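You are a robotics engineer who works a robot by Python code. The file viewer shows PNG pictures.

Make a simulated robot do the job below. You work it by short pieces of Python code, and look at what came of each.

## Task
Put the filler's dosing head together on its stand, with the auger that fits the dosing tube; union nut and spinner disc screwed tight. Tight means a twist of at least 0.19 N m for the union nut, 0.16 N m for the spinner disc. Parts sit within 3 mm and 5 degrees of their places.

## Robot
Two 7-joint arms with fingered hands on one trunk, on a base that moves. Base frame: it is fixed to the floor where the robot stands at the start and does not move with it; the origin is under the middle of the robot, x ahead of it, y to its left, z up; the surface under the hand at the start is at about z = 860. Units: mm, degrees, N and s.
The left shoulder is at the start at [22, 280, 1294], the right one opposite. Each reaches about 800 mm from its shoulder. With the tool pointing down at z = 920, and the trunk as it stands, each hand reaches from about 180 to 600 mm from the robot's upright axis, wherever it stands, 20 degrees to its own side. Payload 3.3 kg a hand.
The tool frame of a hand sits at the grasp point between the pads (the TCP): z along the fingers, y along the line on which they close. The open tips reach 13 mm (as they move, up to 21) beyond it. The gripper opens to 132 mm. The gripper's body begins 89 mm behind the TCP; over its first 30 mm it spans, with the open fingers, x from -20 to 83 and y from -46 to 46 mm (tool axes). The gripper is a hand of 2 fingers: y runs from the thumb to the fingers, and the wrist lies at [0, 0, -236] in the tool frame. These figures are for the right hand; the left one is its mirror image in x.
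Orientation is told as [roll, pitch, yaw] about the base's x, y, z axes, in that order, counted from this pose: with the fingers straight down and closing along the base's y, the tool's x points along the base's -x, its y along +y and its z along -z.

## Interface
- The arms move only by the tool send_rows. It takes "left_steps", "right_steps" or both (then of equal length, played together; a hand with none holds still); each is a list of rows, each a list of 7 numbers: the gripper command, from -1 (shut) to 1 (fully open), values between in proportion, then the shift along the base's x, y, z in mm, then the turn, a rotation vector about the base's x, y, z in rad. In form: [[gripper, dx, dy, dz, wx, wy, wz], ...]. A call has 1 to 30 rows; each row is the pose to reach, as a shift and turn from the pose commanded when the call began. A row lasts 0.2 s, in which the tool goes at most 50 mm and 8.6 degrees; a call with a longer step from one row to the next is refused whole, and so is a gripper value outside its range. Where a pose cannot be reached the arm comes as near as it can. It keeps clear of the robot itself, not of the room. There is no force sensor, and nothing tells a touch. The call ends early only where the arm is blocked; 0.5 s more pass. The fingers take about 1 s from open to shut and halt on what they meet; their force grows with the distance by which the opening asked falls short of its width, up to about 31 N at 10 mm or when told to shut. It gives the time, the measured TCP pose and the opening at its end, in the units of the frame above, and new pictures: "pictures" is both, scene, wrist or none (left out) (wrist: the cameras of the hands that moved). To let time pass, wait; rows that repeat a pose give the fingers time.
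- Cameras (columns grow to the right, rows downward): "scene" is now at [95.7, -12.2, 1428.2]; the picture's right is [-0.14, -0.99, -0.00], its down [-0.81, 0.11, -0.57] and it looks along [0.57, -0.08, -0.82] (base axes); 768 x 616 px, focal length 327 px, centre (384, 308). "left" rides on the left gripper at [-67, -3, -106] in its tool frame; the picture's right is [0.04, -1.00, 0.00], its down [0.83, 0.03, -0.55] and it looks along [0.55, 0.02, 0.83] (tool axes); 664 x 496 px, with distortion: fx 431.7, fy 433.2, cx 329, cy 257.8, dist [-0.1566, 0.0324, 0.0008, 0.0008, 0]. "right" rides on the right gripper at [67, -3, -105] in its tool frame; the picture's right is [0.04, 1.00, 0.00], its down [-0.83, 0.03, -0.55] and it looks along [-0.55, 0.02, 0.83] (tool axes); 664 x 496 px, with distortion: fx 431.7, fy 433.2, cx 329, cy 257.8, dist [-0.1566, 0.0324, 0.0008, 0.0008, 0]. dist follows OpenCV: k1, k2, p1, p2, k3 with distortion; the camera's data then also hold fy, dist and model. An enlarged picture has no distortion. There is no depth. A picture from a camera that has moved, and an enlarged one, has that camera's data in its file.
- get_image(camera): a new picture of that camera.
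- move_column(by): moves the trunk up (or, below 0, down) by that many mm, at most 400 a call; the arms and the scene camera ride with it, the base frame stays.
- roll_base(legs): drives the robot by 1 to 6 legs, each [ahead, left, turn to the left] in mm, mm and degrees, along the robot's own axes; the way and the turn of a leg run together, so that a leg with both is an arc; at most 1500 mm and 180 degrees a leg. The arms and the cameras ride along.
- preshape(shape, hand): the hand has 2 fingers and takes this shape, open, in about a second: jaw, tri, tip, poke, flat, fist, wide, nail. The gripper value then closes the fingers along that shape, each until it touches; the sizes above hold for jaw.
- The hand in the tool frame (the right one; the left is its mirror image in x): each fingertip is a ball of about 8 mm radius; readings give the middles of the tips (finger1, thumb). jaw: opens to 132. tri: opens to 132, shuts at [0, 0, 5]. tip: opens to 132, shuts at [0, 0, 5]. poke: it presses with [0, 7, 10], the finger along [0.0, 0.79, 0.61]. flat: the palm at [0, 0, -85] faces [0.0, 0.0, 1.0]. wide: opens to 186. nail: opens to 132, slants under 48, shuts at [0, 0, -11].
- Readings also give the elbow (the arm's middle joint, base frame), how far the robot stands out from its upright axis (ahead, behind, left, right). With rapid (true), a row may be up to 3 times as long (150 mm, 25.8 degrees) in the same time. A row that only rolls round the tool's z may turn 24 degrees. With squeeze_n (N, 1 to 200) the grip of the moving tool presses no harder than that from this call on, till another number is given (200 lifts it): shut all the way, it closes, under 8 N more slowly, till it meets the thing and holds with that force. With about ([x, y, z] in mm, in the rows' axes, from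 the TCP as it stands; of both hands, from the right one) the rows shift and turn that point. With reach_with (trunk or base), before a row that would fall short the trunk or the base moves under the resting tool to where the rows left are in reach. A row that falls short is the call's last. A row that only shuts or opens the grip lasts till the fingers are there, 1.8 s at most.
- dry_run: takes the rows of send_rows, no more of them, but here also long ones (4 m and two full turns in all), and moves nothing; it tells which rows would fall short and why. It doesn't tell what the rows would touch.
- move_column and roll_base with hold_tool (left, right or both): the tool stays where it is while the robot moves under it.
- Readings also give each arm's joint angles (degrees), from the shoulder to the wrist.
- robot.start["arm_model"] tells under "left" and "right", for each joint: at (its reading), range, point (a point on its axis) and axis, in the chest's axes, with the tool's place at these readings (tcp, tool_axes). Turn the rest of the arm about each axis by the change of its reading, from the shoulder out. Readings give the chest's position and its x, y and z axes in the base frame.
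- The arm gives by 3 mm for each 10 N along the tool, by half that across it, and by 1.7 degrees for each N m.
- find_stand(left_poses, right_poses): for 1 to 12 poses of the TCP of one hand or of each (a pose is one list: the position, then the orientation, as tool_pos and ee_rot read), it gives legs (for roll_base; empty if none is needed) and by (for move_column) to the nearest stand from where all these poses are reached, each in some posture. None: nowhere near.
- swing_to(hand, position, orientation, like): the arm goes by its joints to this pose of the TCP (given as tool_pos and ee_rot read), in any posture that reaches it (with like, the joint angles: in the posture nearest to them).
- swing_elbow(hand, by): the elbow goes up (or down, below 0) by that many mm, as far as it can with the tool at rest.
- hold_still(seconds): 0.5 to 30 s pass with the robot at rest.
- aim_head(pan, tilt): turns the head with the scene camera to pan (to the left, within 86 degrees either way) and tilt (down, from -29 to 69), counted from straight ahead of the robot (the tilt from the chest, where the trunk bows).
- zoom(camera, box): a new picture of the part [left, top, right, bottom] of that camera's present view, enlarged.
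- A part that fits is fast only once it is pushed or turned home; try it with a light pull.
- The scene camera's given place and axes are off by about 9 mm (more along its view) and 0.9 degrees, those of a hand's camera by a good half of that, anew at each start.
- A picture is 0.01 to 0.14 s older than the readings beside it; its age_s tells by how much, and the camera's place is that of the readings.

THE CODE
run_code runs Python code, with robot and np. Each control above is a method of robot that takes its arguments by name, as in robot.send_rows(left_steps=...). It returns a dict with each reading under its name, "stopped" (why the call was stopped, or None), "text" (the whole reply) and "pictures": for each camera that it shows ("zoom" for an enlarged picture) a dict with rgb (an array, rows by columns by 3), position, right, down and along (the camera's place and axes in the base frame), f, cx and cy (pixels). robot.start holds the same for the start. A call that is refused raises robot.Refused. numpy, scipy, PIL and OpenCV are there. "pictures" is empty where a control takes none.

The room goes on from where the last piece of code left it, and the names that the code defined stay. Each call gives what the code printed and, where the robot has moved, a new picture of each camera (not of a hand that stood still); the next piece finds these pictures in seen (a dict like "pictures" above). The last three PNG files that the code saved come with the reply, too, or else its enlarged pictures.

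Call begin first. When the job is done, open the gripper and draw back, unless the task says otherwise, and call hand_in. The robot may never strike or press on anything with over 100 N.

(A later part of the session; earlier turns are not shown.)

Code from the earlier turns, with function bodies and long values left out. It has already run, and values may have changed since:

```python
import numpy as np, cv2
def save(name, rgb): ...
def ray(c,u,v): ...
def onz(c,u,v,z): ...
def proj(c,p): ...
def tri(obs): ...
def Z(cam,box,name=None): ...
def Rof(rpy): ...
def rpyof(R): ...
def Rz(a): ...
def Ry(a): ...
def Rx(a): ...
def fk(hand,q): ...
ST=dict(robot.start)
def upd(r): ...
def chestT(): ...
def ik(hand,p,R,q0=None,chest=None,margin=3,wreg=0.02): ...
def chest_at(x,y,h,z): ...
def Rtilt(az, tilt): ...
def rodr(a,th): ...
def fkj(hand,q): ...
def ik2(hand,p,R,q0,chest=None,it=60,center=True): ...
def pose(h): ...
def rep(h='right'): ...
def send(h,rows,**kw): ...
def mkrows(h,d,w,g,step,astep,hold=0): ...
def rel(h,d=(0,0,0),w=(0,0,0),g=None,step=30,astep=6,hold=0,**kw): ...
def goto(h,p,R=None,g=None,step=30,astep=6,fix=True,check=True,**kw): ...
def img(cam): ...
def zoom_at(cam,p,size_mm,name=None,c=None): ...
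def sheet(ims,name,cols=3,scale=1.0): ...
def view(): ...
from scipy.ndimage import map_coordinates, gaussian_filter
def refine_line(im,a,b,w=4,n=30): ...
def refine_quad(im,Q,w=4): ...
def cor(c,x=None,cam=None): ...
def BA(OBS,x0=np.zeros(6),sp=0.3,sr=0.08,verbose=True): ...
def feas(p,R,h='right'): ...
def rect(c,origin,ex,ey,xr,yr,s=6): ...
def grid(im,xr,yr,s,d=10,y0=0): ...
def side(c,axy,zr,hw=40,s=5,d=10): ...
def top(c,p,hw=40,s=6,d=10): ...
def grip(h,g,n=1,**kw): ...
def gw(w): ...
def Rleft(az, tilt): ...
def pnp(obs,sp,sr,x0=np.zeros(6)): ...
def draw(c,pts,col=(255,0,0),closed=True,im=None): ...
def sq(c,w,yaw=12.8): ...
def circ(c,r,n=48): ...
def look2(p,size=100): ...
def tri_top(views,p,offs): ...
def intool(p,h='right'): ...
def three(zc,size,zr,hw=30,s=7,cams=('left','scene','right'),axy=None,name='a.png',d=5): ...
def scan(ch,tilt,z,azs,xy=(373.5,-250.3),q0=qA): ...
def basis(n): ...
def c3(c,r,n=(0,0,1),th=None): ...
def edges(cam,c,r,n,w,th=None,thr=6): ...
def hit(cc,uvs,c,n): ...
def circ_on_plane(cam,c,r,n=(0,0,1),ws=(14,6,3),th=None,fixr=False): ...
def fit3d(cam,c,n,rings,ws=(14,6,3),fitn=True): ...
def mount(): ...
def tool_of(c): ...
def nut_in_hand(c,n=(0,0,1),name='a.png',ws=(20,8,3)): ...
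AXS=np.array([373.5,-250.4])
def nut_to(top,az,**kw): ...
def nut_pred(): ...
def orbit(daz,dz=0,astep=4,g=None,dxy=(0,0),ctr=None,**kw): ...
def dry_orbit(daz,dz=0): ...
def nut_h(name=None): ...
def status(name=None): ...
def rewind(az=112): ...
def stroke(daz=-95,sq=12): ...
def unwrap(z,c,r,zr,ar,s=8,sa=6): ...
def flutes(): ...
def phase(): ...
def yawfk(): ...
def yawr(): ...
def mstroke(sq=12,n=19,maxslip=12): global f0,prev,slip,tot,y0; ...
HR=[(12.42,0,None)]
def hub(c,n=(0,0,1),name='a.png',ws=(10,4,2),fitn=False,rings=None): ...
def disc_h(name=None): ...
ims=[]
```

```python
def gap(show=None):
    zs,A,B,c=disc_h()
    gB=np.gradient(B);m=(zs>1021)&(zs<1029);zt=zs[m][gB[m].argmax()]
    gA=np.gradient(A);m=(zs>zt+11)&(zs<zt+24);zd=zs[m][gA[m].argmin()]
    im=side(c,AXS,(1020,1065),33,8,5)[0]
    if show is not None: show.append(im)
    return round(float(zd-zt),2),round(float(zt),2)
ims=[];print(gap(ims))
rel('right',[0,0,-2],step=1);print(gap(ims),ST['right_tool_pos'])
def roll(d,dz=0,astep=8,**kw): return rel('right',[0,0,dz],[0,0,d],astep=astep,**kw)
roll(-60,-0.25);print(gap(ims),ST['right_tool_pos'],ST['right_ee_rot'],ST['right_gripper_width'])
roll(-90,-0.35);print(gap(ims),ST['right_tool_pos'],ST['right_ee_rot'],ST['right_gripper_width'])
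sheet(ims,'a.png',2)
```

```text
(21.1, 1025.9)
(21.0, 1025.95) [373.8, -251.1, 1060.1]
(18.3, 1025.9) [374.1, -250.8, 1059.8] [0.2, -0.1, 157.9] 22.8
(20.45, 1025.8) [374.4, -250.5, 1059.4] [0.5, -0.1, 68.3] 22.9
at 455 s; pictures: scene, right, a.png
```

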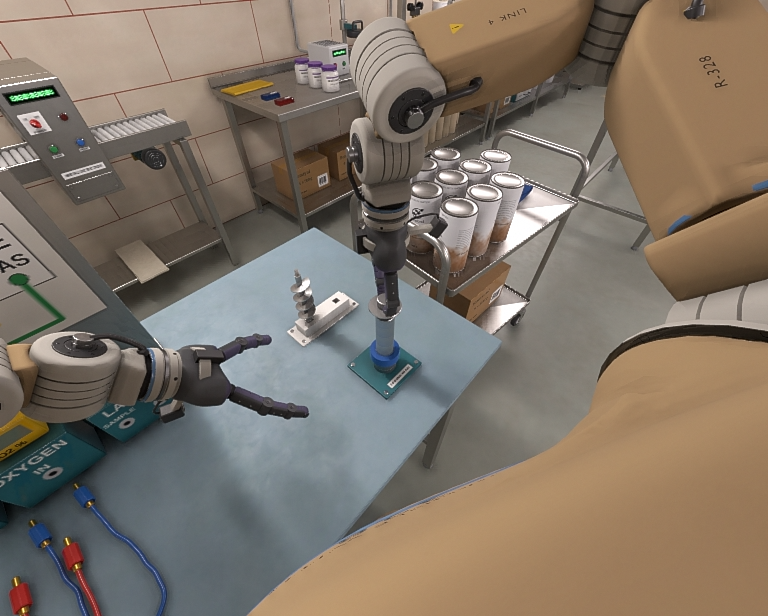

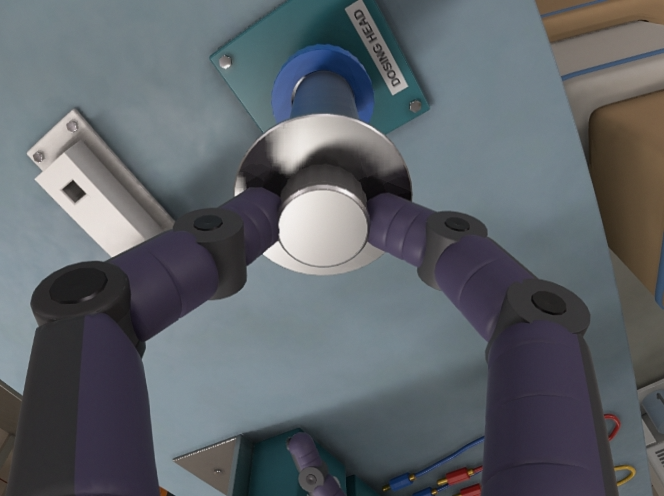

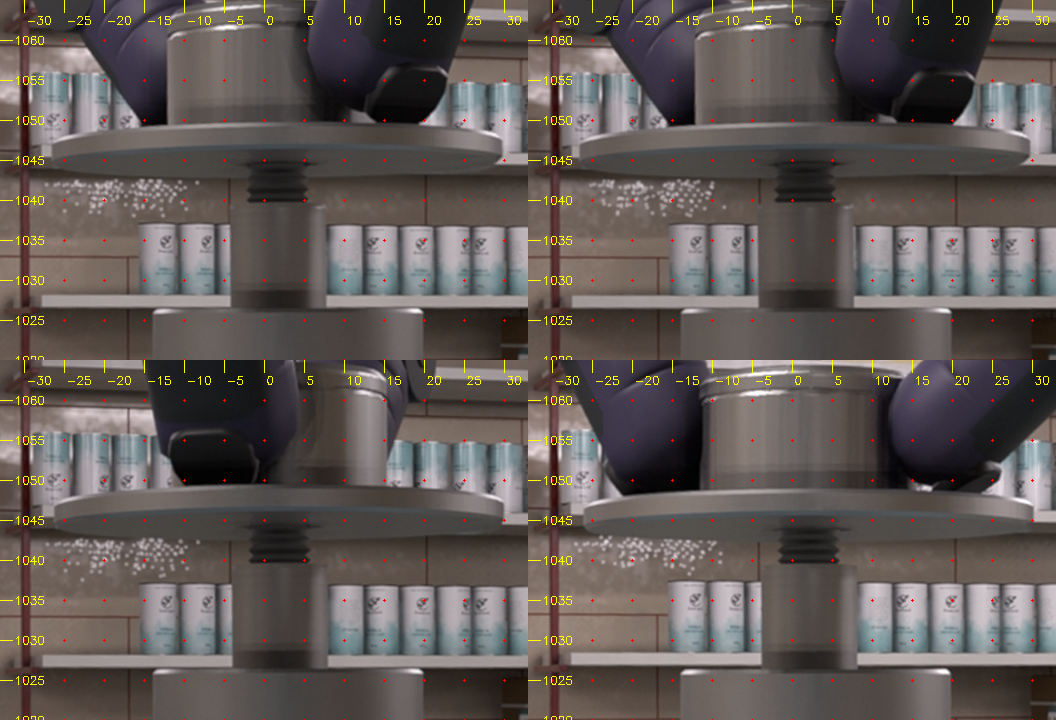

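```python
ims=[]
roll(-135,-0.55);print(gap(ims),ST['right_tool_pos'],ST['right_ee_rot'],ST['right_gripper_width'],ST['right_joint angles'])
rel('right',[0,0,2.2],step=1.5)
def regrip(back=285,sq=14):
    grip('right',gw(38),1)
    roll(back/2,astep=15);roll(back/2,astep=15)
    g=gap(ims)
    ztop=1024.6+g[0]+20.2
    c,n,tp,tR,z=hub([373.5,-250.3,ztop],ws=(16,6,2),name='c.png')
    cc=cor(z);o=np.array(cc['position']);c=o+(c-o)*(ztop-o[2])/(c[2]-o[2])
    d=c-tp;d[2]+=-1.8
    print('gap',g,'corr',d)
    if np.linalg.norm(d)>4: raise RuntimeError('odd')
    if np.linalg.norm(d)>0.8: rel('right',d*0.7,step=2)
    grip('right',-1,2,squeeze_n=sq);print('  w',ST['right_gripper_width'],ST['right_tool_pos'],ST['right_ee_rot'],ST['right_joint angles'][6])
regrip()
roll(-142,-0.6);roll(-143,-0.6);print(gap(ims),ST['right_tool_pos'],ST['right_ee_rot'],ST['right_gripper_width'])
sheet(ims,'a.png',3)
```

```text
(20.0, 1025.9) [373.3, -251.0, 1059.7] [0.3, 0.1, -67.2] 22.8 [120.3, 32.1, -118.1, 110.9, -70.2, 19.0, 142.9]
hub [ 373.99 -249.87 1061.47] tilt [0. 0.] err 0.054 in tool [-0.82 -0.24 -2.28] vs tips mid [-0.79 -0.29  7.28]
gap (20.05, 1025.8) corr [0.75 0.98 3.86]
Traceback (most recent call last):
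  File "code85", line 17, in <module>
    regrip()
    ~~~~~~^^
  File "code85", line 14, in regrip
    if np.linalg.norm(d)>4: raise RuntimeError('odd')
                            ^^^^^^^^^^^^^^^^^^^^^^^^^
RuntimeError: odd
at 465 s; pictures: scene, right, c.png
```

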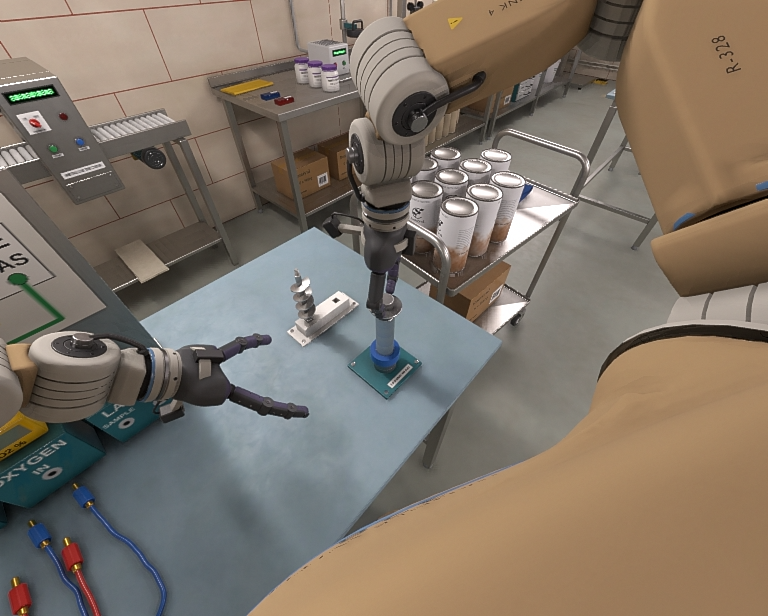

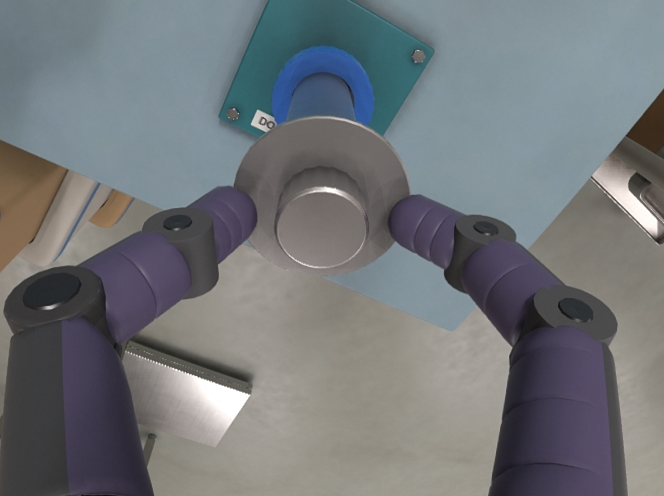

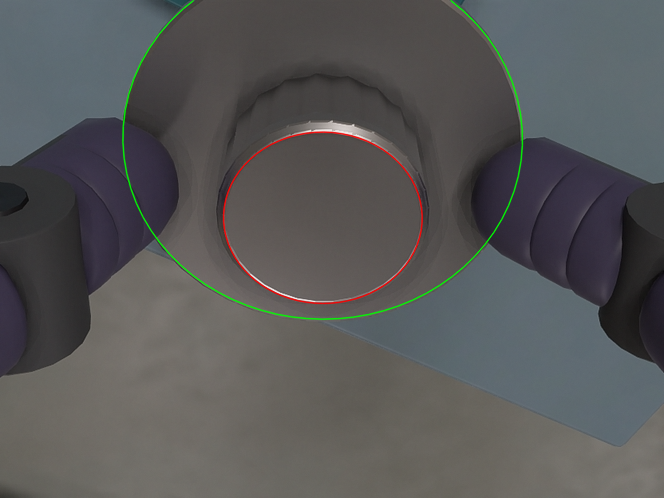

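```python
HUB={'z':1061.5}
def centre_and_grip(sq=14):
    c,n,tp,tR,z=hub([373.7,-250.3,HUB['z']],ws=(16,6,2),name='c.png')
    d=c-tp;d[2]-=1.6
    if np.linalg.norm(d)>4: raise RuntimeError('odd')
    if np.linalg.norm(d)>0.8: rel('right',d*0.7,step=2)
    grip('right',-1,2,squeeze_n=sq);print('  w',ST['right_gripper_width'],ST['right_tool_pos'],ST['right_ee_rot'],ST['right_joint angles'][6])
def regrip(back=285,sq=14):
    grip('right',gw(38),1)
    roll(back/2,astep=15);roll(back/2,astep=15)
    print('gap',gap(ims));centre_and_grip(sq)
def dstroke():
    roll(-142,-0.6);roll(-143,-0.6);HUB['z']-=1.2;print('after stroke',gap(ims),ST['right_tool_pos'],ST['right_ee_rot'],ST['right_gripper_width'])
ims=[]
centre_and_grip();dstroke();regrip();dstroke();regrip()
sheet(ims,'a.png',2)
```

```text
hub [ 373.91 -249.89 1061.34] tilt [0. 0.] err 0.052 in tool [-0.89 -0.27 -2.14] vs tips mid [-0.87 -0.31  7.14]
  w 24.6 [374.2, -251.7, 1059.7] [0.2, -0.3, -142.1] -139.9
after stroke (19.05, 1025.85) [372.9, -251.9, 1057.8] [0.0, 0.0, -67.2] 24.0
gap (19.1, 1025.85)
hub [ 374.15 -249.26 1060.78] tilt [0. 0.] err 0.05 in tool [ 0.19 -0.48 -2.01] vs tips mid [-0.11  0.53  7.01]
  w 24.6 [371.7, -251.6, 1057.9] [0.0, -0.4, -142.0] -140.4
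after stroke (18.15, 1025.85) [371.7, -251.9, 1057.5] [0.1, 0.0, -67.2] 22.7
gap (18.1, 1025.9)
hub [ 373.62 -249.13 1059.71] tilt [0. 0.] err 0.048 in tool [-0.89 -0.17 -2.3 ] vs tips mid [-0.8  -0.37  7.31]
  w 22.5 [372.0, -250.4, 1058.1] [0.2, -0.2, -142.1] -140.0
at 498 s; pictures: scene, right, c.png, a.png
```

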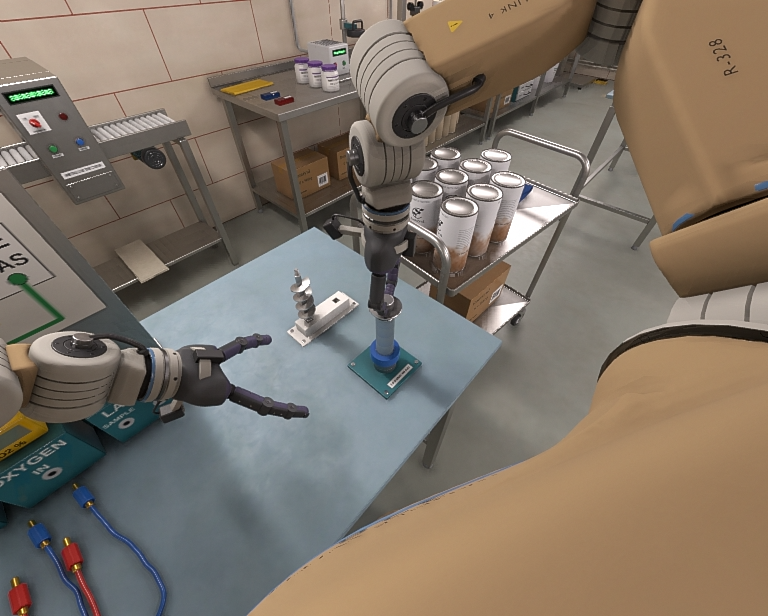

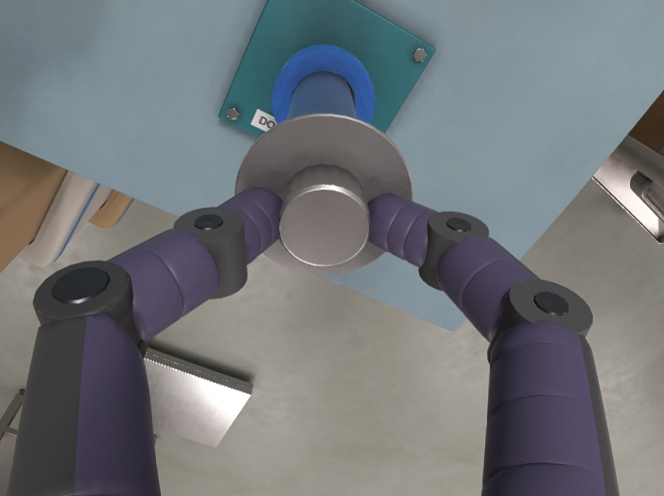

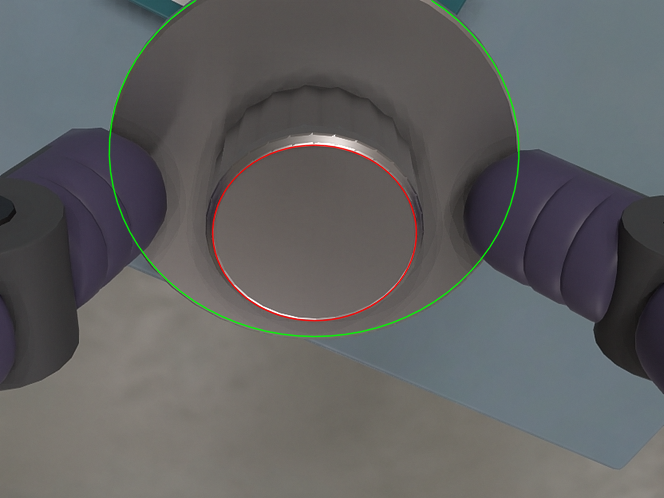

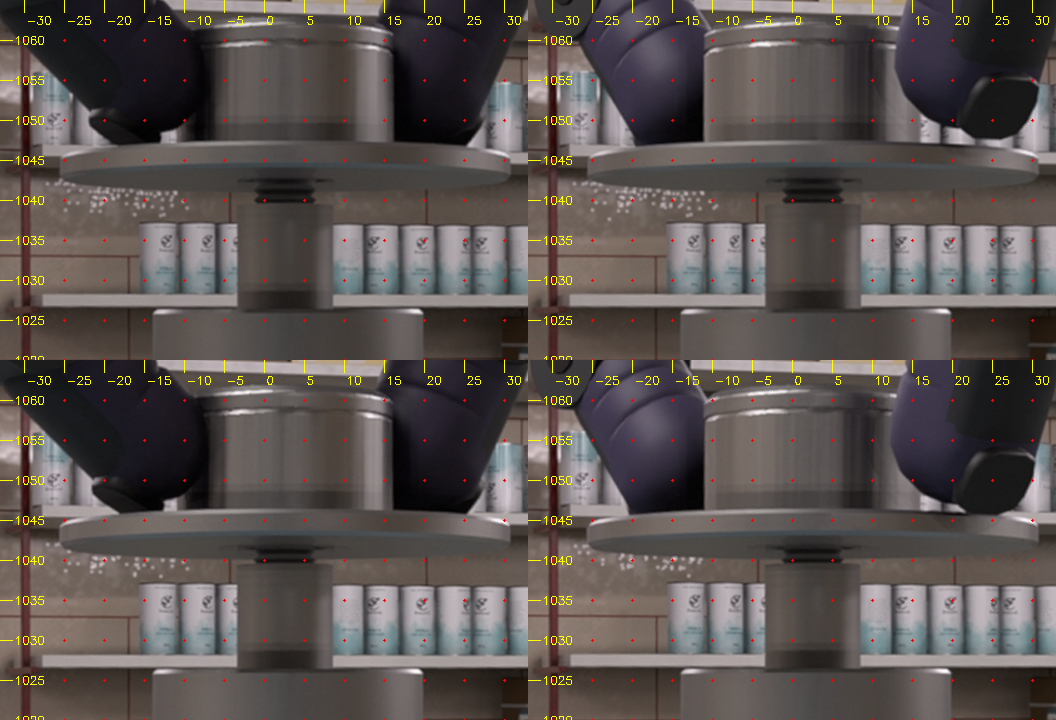

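```python
ims=[]
dstroke();regrip(sq=18)
def hubU():
    z=zoom_at('right',[373.7,-250.3,HUB['z']-8],60)
    c,n,e=fit3d(z,[373.7,-250.3,HUB['z']],[0,0,1],HR,(24,8,2),fitn=False);tp,tR=tool_of(z)
    az=np.degrees(np.arctan2(tR[1,0],tR[0,0]))
    return unwrap(z,c,13.2,(-22,2),(az-60,az+60),s=10,sa=5),z,tR.T@(c-tp)
HUB['z']=1058.7
U,z,ct=hubU();print(ct)
Ug=U[...,1].astype(float);Ug=np.clip((Ug/gaussian_filter(Ug,25)-1)*500+128,0,255).astype(np.uint8)
sheet([U,np.dstack([Ug]*3)],'b.png',1);save('c.png',z['rgb']);sheet(ims,'a.png',2)
```

```text
after stroke (17.2, 1025.9) [372.7, -251.6, 1058.0] [0.3, -0.1, -66.9] 22.5
gap (17.1, 1025.95)
hub [ 374.58 -249.22 1059.05] tilt [0. 0.] err 0.032 in tool [ 2.09  0.96 -2.69] vs tips mid [2.26 0.57 7.68]
  w 24.3 [374.1, -251.1, 1056.0] [0.2, -0.2, -142.2] -140.0
[-1.74  1.16 -1.6 ]
at 514 s; pictures: scene, b.png, c.png, a.png
```

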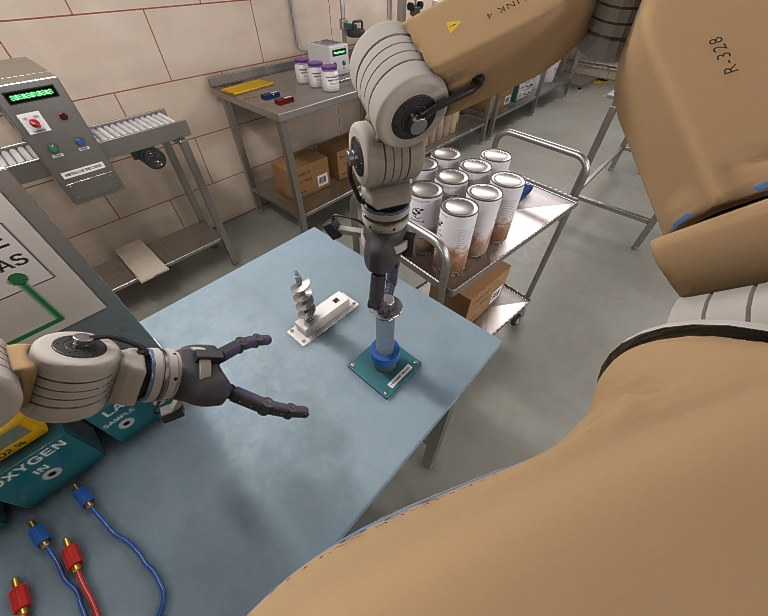

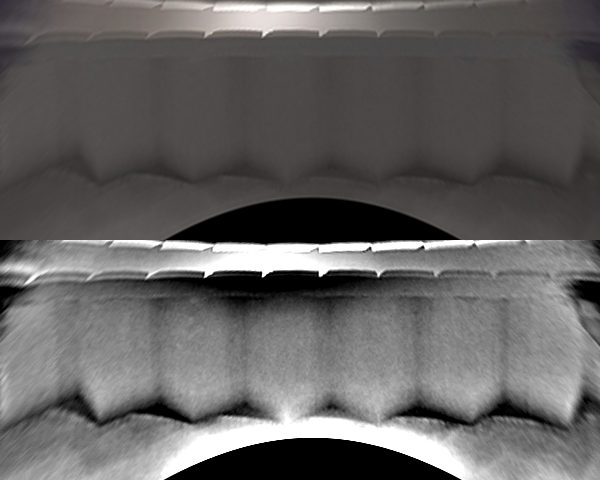

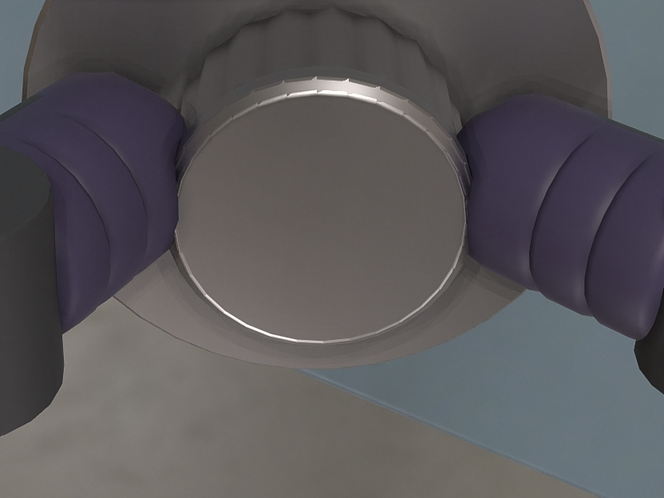

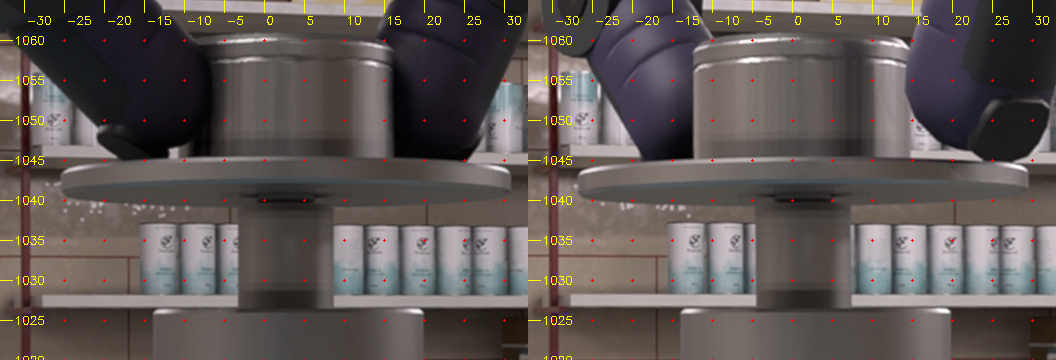

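```python
grip('right',gw(36),2)
U,z,ct=hubU();print('open',ct)
a,R=pose('right');d=R@np.array([ct[0],ct[1]-0.3,0]);print(d)
rel('right',d*0.9,step=1)
U,z,ct=hubU();print('open',ct)
grip('right',-1,2,squeeze_n=7);grip('right',-1,2,squeeze_n=18)
U,z,ct=hubU();print('shut',ct,ST['right_gripper_width']);save('c.png',z['rgb'])
```

```text
open [-0.92 -0.32 -1.1 ]
[-1.11 -0.08  0.  ]
open [-0.93 -0.29 -1.11]
shut [-1.82  0.35 -1.48] 24.6
at 517 s; pictures: scene, c.png
```

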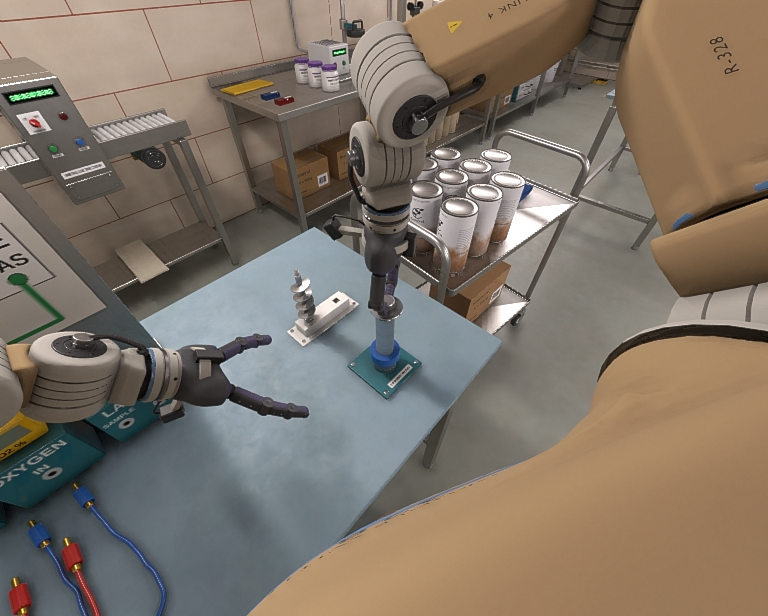

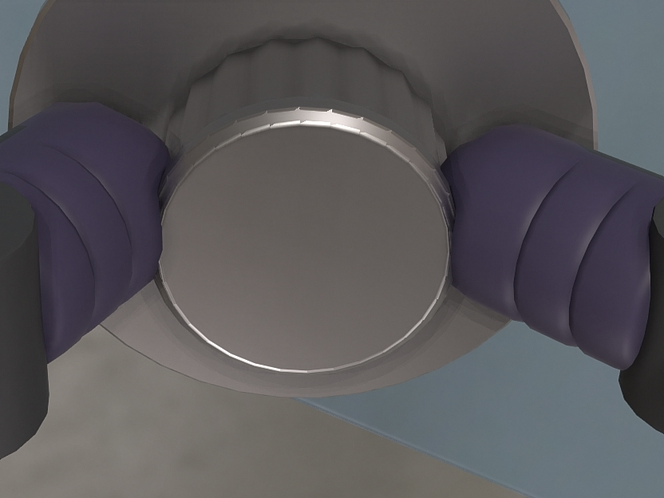

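```python
grip('right',gw(36),2)
a,R=pose('right')
rel('right',R@np.array([-1.0,0,0])+[0,0,3],step=1.5);rel('right',[0,0,-3],step=1.5)
U,z,ct=hubU();print('open',ct)
grip('right',-1,2,squeeze_n=7);grip('right',-1,2,squeeze_n=18)
U,z,ct=hubU();print('shut',ct,ST['right_gripper_width']);save('c.png',z['rgb'])
```

```text
open [ 1.08 -0.21 -1.29]
shut [ 1.75  1.16 -1.62] 22.0
at 522 s; pictures: scene, c.png
```

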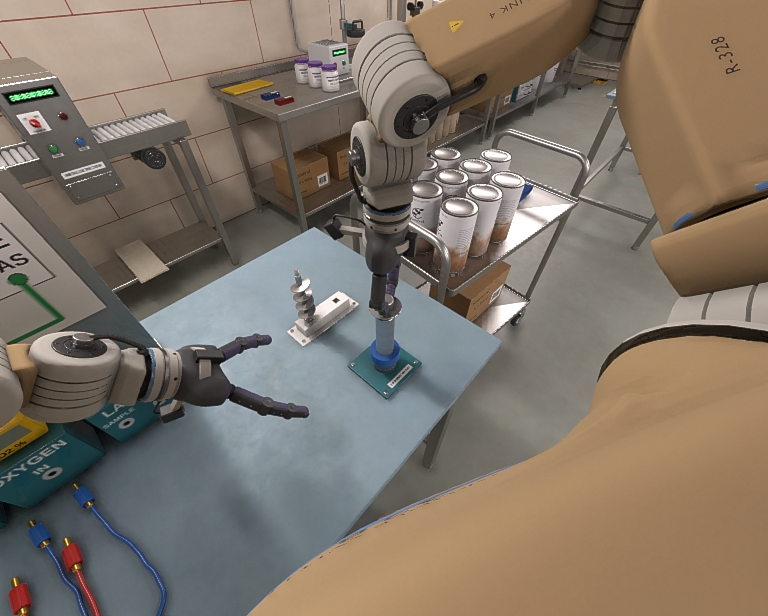

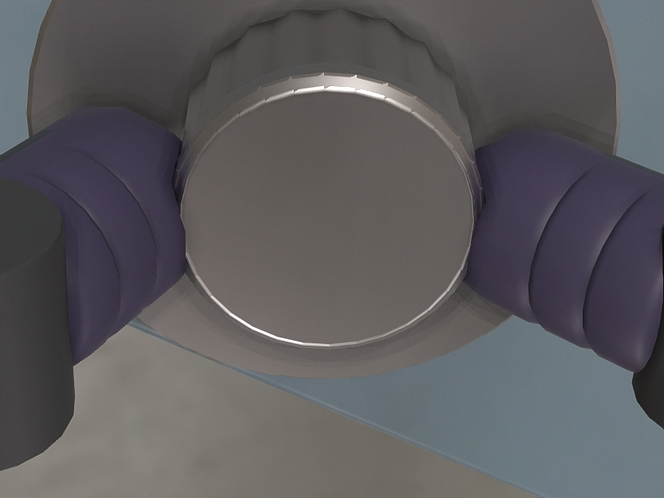

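```python
CT=ct.copy()
def hphase():
    U,z,ct=hubU()
    g=U[70:150,:,1].astype(float).mean(0);g=g/gaussian_filter(g,45)-1;a=np.arange(len(g))/5-60
    m=np.abs(a)<45;w=np.hanning(m.sum());z1=(g[m]*w*np.exp(-1j*20*np.radians(a[m]))).sum()/w.sum()
    return -np.degrees(np.angle(z1))/20,abs(z1),ct,U
def wrap(x): return (x+180)%360-180
def hroll(d,astep=7):
    a,R=pose('right');rel('right',[0,0,d/360*1.25],[0,0,d],astep=astep,about=[float(x) for x in R@CT])
y0=yawr();f0=yawfk();tot=0;slip=0;prev=hphase()[0];Us=[]
def hstep(d):
    global tot,slip,prev
    hroll(d);tot+=d;p=hphase();dd=(p[0]-prev+9)%18-9;slip+=dd;prev=p[0];Us.append(p[3])
    lag=wrap(yawr()-y0-tot);lf=wrap(yawfk()-f0-tot)
    print(tot,'ph',round(p[0],1),round(p[1],3),'slip',round(slip,1),'lag',round(lag,2),round(lf,2),'w',ST['right_gripper_width'],p[2],'j7',ST['right_joint angles'][6]);return lag
hstep(-60);hstep(-60);hstep(-30);print(gap())
for k in range(19):
    hstep(-7)
    if abs(slip)>14: break
ims=[];print(gap(ims));sheet(Us[-6:],'b.png',2);save('a.png',ims[0])
```

```text
-60 ph -1.7 0.013 slip 1.1 lag 0.4 0.11 w 21.9 [ 1.78  1.3  -1.74] j7 -81.6
-120 ph -2.2 0.015 slip 0.6 lag -0.0 -0.26 w 21.9 [ 2.08  1.28 -1.76] j7 -22.5
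-150 ph -2.8 0.014 slip 0.0 lag 0.1 -0.1 w 21.9 [ 1.9   1.19 -1.85] j7 6.9
(14.2, 1025.95)
-157 ph -2.6 0.013 slip 0.1 lag 0.3 0.05 w 21.9 [ 1.86  1.26 -1.87] j7 13.4
-164 ph -2.6 0.016 slip 0.1 lag 0.2 0.12 w 21.9 [ 1.74  1.29 -1.48] j7 20.4
-171 ph -2.5 0.015 slip 0.2 lag 0.4 0.2 w 21.9 [ 1.75  1.3  -1.53] j7 27.6
-178 ph -2.6 0.016 slip 0.2 lag -0.0 -0.18 w 21.9 [ 1.8   1.2  -1.66] j7 34.6
-185 ph -2.5 0.016 slip 0.3 lag 0.3 0.07 w 22.0 [ 1.68  1.16 -1.42] j7 41.3
-192 ph -2.3 0.014 slip 0.5 lag 0.2 -0.09 w 22.0 [ 1.73  1.13 -1.51] j7 48.2
-199 ph -2.0 0.014 slip 0.7 lag 0.3 0.08 w 22.0 [ 1.86  1.17 -1.63] j7 56.0
-206 ph -1.9 0.016 slip 0.9 lag 0.5 0.26 w 22.0 [ 1.83  1.18 -1.61] j7 62.8
-213 ph -1.9 0.014 slip 0.9 lag 0.3 0.19 w 22.0 [ 1.86  1.23 -1.57] j7 69.4
-220 ph -1.5 0.016 slip 1.3 lag 0.4 0.18 w 22.0 [ 1.86  1.27 -1.5 ] j7 76.6
-227 ph -1.8 0.017 slip 1.0 lag 0.3 0.18 w 22.0 [ 2.2   1.14 -1.97] j7 83.7
-234 ph -1.8 0.015 slip 1.0 lag 0.3 0.13 w 22.0 [ 2.44  1.06 -2.26] j7 90.4
-241 ph -1.5 0.015 slip 1.3 lag 0.2 0.11 w 22.1 [ 2.29  1.16 -2.07] j7 98.1
-248 ph -1.7 0.017 slip 1.1 lag 0.3 0.17 w 22.1 [ 2.56  1.16 -2.05] j7 104.9
-255 ph -1.9 0.033 slip 0.9 lag 0.2 -0.02 w 22.0 [ 5.59  0.95 -6.18] j7 111.8
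-262 ph -1.6 0.018 slip 1.2 lag 0.3 0.22 w 22.0 [ 2.26  1.12 -1.59] j7 118.8
-269 ph -1.5 0.022 slip 1.2 lag 0.1 -0.18 w 22.0 [ 2.37  1.11 -1.4 ] j7 126.1
-276 ph -1.2 0.021 slip 1.6 lag 0.4 0.22 w 22.0 [ 2.35  1.09 -1.64] j7 132.9
-283 ph -1.6 0.017 slip 1.2 lag 0.1 -0.14 w 22.1 [ 2.38  1.1  -1.72] j7 140.7
(16.2, 1025.9)
at 540 s; pictures: scene, right, b.png, a.png
```

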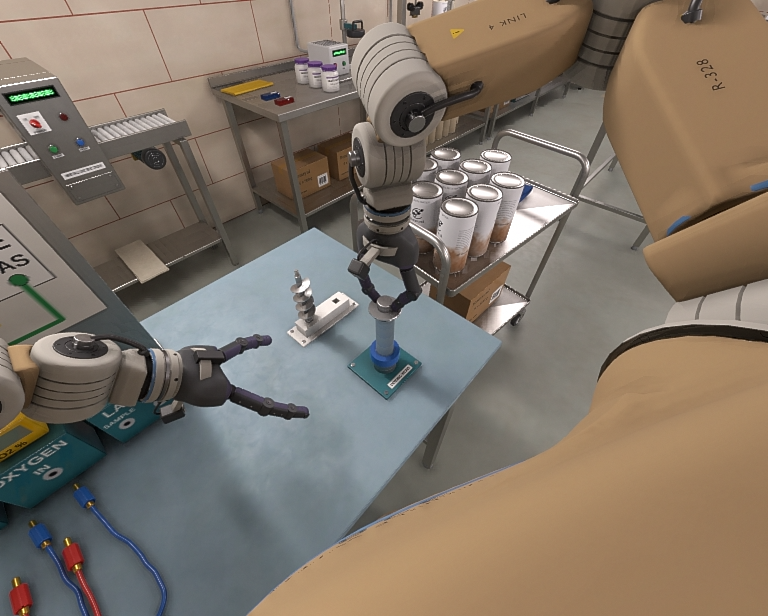

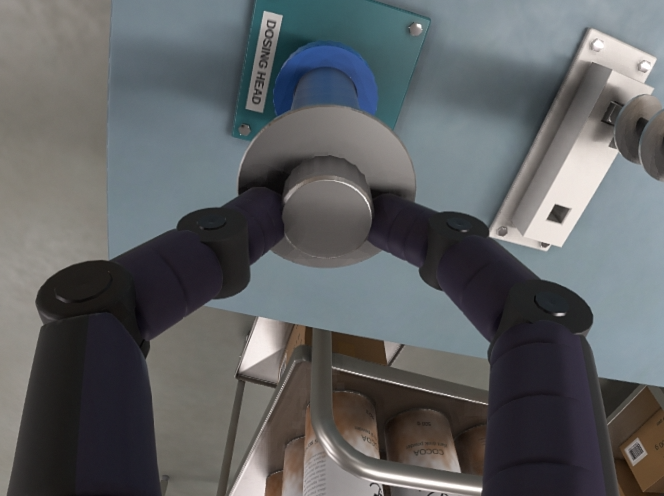

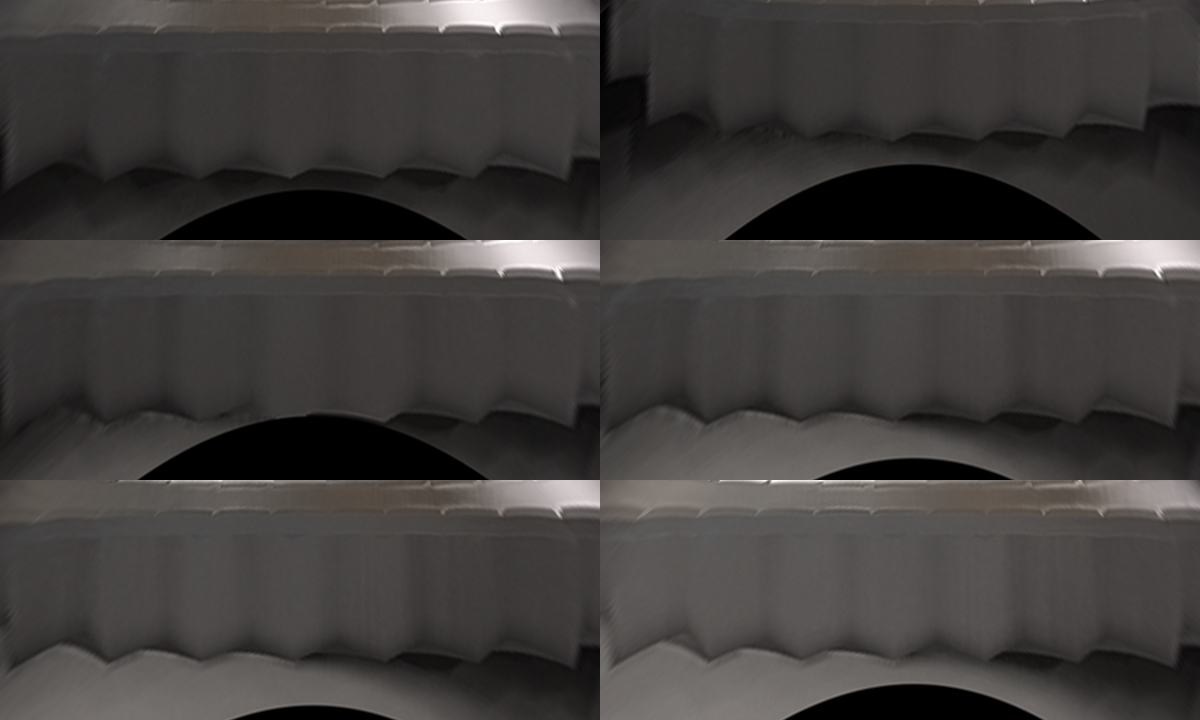

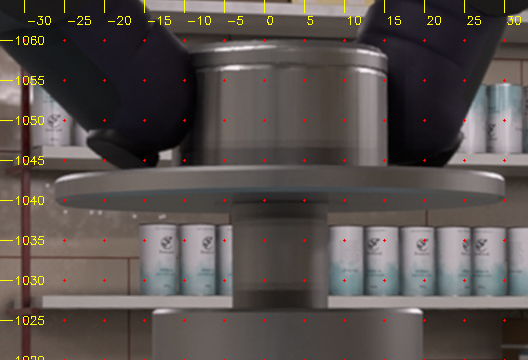

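```python
HUB['z']=1057.7
grip('right',gw(38),1);rel('right',[0,0,0.8],step=1)
roll(125,astep=15);roll(125,astep=15)
U,z,ct=hubU();print('open',ct,gap())
a,R=pose('right');d=R@(ct-[0,0.3,-1.5]);print(d)
if np.linalg.norm(d)>4: raise RuntimeError
rel('right',d*0.8+[0,0,2],step=1.5);rel('right',[0,0,-2],step=1.5)
U,z,ct=hubU();print('open',ct)
grip('right',-1,2,squeeze_n=7);grip('right',-1,2,squeeze_n=18)
U,z,CT=hubU();print('shut',CT,ST['right_gripper_width'])
y0=yawr();f0=yawfk();tot=0;slip=0;prev=hphase()[0];Us=[]
for k in range(36):
    hstep(-6)
    if abs(slip)>20: break
ims=[];print(gap(ims));sheet(Us[-6:],'b.png',2);save('a.png',ims[0])
```

```text
open [-0.95 -2.79  0.53] (13.65, 1025.8)
[-1.24  2.99 -2.03]
open [-0.23  0.27 -1.27]
shut [-0.28  1.14 -1.45] 23.1
-6 ph 2.2 0.014 slip 1.2 lag -0.1 -0.03 w 22.8 [-0.31  1.04 -1.27] j7 -102.1
-12 ph 2.2 0.014 slip 1.2 lag 0.0 0.1 w 22.8 [-0.35  1.09 -1.45] j7 -96.1
-18 ph 2.7 0.014 slip 1.8 lag -0.1 0.07 w 22.8 [-0.38  1.09 -1.34] j7 -90.5
-24 ph 3.8 0.012 slip 2.9 lag -0.0 0.14 w 22.9 [-0.51  1.03 -1.12] j7 -84.8
-30 ph 5.2 0.014 slip 4.2 lag 0.3 0.43 w 22.9 [-0.45  1.05 -1.26] j7 -79.2
-36 ph 6.1 0.014 slip 5.1 lag 0.3 0.4 w 22.8 [ 0.08  0.78 -2.06] j7 -73.4
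-42 ph -7.7 0.013 slip 9.3 lag 0.4 0.36 w 22.9 [ 0.38  0.77 -2.26] j7 -67.7
-48 ph -0.4 0.014 slip 16.6 lag -0.0 0.16 w 22.8 [ 0.84  0.85 -2.54] j7 -61.7
-54 ph 5.5 0.017 slip 22.5 lag 0.1 0.22 w 22.8 [-1.55  0.96 -1.89] j7 -56.1
(16.15, 1025.95)
at 555 s; pictures: scene, right, b.png, a.png
```

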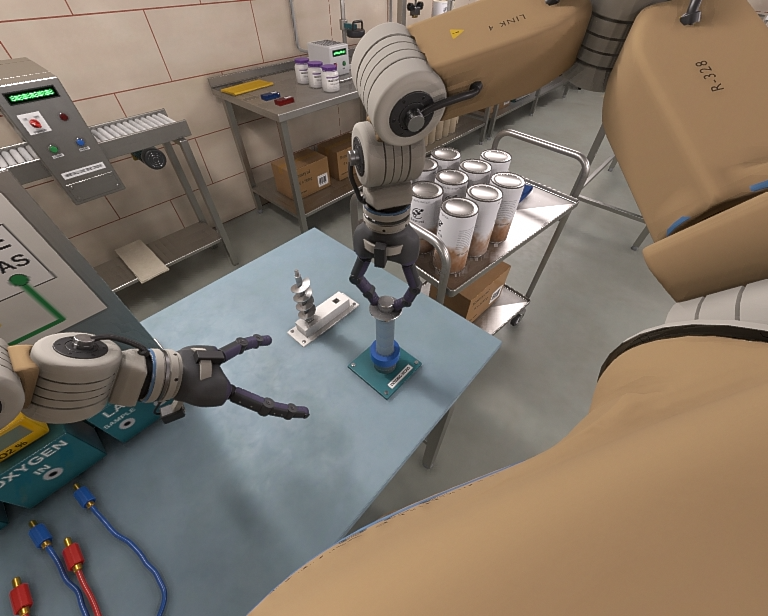

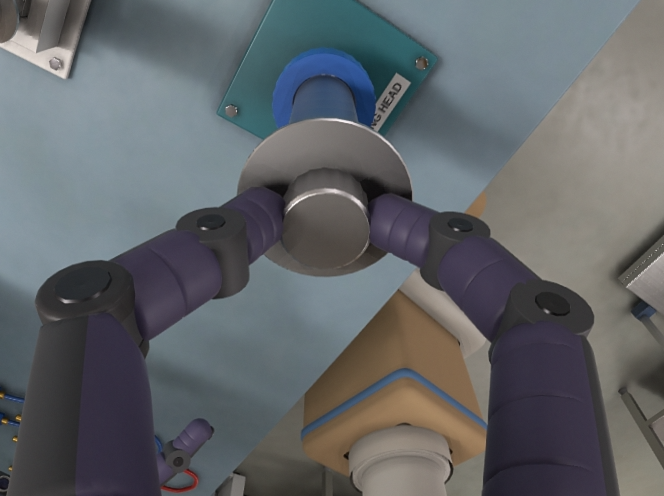

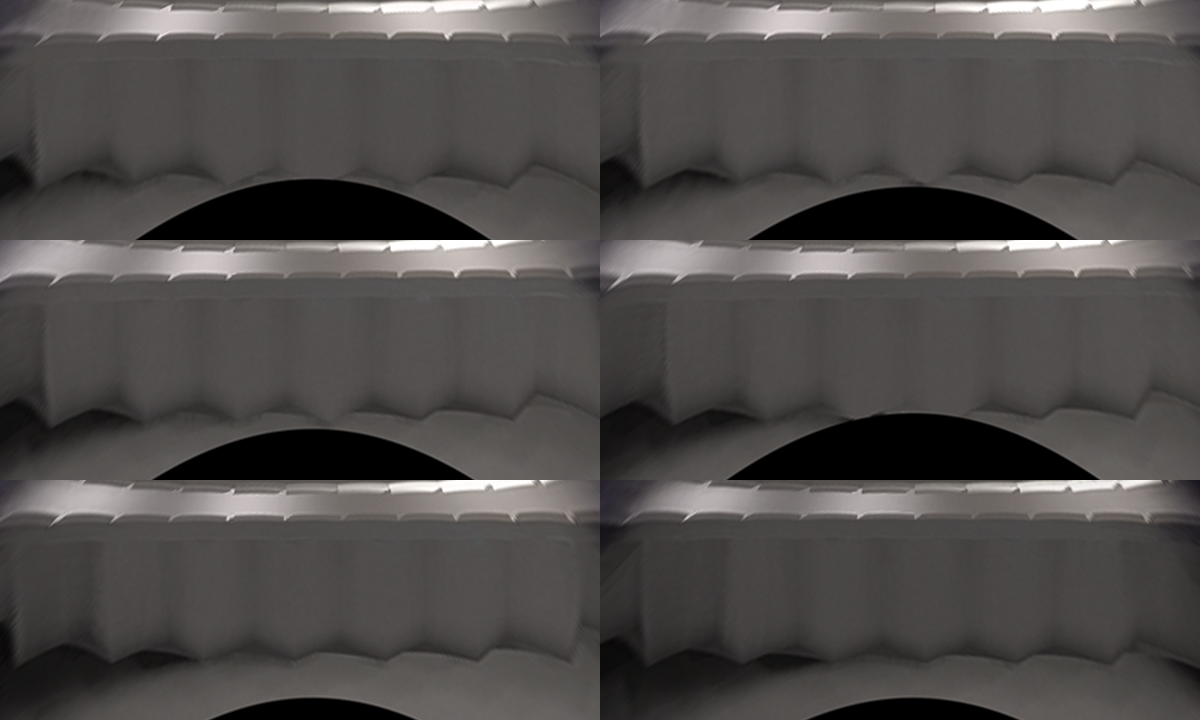

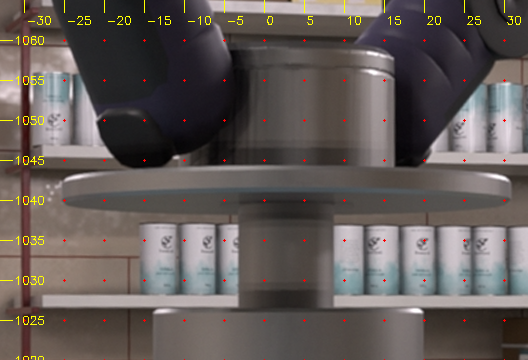

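```python
def release_measure():
    ya,fa=yawr(),yawfk();qa=np.array(ST['right_joint angles'])
    grip('right',gw(38),2)
    print('spring-back',round(wrap(yawr()-ya),2),round(wrap(yawfk()-fa),2),np.array(ST['right_joint angles'])-qa)
release_measure()
roll(40,astep=15)
U,z,ct=hubU();print('open',ct)
a,R=pose('right');d=R@(ct-[0,0.3,-1.7]);print(d)
if np.linalg.norm(d)>4: raise RuntimeError
rel('right',d*0.8+[0,0,2],step=1.5);rel('right',[0,0,-2],step=1.5)
U,z,ct=hubU();print('open',ct)
grip('right',-1,2,squeeze_n=7);grip('right',-1,3,squeeze_n=200)
U,z,CT=hubU();print('shut',CT,ST['right_gripper_width'])
y0=yawr();f0=yawfk();tot=0;slip=0;prev=hphase()[0];Us=[]
for k in range(14):
    hstep(-4)
    if abs(slip)>13: break
release_measure()
save('c.png',hubU()[1]['rgb'])
```

```text
spring-back -0.1 -0.11 [0.  0.  0.  0.1 0.  0.  0.2]
open [-1.13 -0.82 -0.67]
[-0.95  1.27 -1.03]
open [-0.89  0.03 -1.47]
shut [-0.63  1.24 -2.38] 21.8
-4 ph 5.3 0.013 slip 2.6 lag 0.5 0.35 w 21.7 [-0.68  1.14 -2.29] j7 -90.8
-8 ph 7.5 0.012 slip 4.8 lag 0.4 0.49 w 21.7 [-0.75  1.16 -2.18] j7 -86.7
-12 ph 8.2 0.012 slip 5.5 lag 0.6 0.71 w 21.7 [-0.64  1.14 -2.24] j7 -82.8
-16 ph -9.0 0.013 slip 6.3 lag 0.8 0.97 w 21.7 [-0.69  1.09 -2.23] j7 -79.4
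-20 ph 8.8 0.013 slip 6.1 lag 0.8 0.84 w 21.7 [-0.35  1.   -2.97] j7 -75.6
-24 ph -5.9 0.019 slip 9.3 lag 0.4 0.42 w 21.7 [ 0.93  0.63 -7.14] j7 -71.3
-28 ph -1.6 0.014 slip 13.7 lag 0.4 0.39 w 21.6 [-3.07  1.11 -2.46] j7 -67.2
spring-back -0.3 -0.37 [-0.1 -0.1 -0.1 -0.2 -0.1  0.2  0.2]
at 566 s; pictures: scene, right, c.png
```

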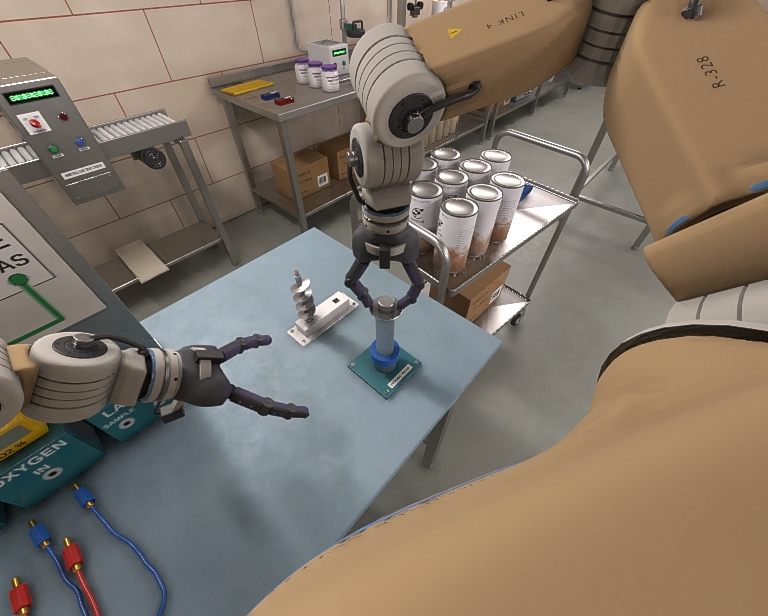

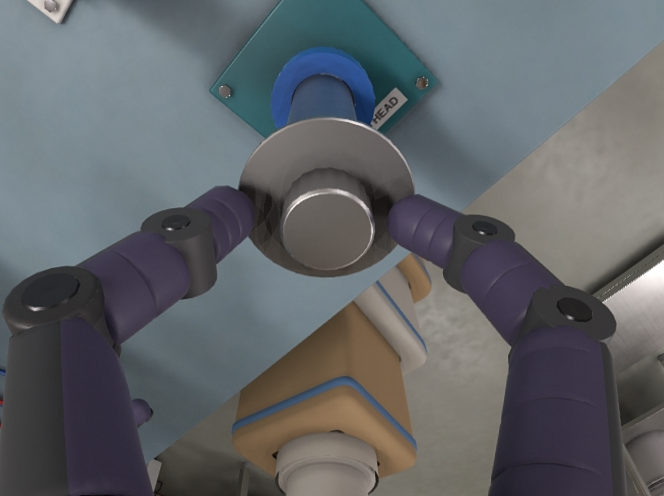

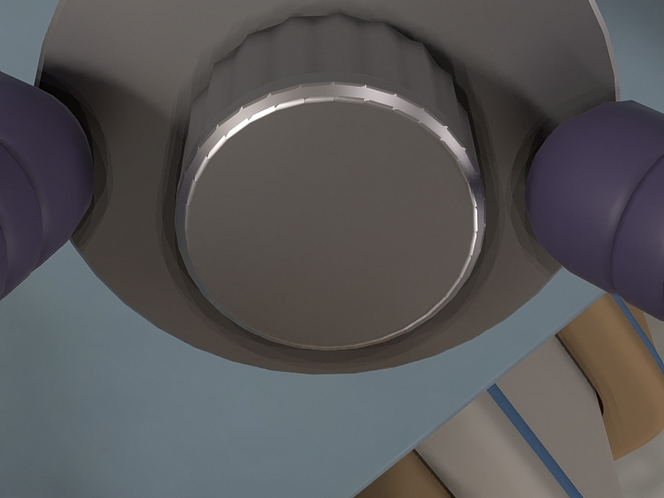

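```python
grip('right',gw(70),2)
rel('right',[0,0,70],step=12)
ims=[];print(gap(ims))
cs=three(970,300,(860,1080),hw=40,s=4,axy=AXS,name='a.png',cams=('left','scene'),d=10)
r1=zoom_at('right',[373.5,-250.3,1000],130,'b.png')
save('c.png',side(zoom_at('left',[373.5,-250.3,1040],100),AXS,(1010,1070),36,10,5)[0])
```

```text
(16.0, 1025.9)
[array([-1.  ,  0.04]), array([-0.58, -0.82])]
at 568 s; pictures: scene, right, a.png, b.png, c.png
```

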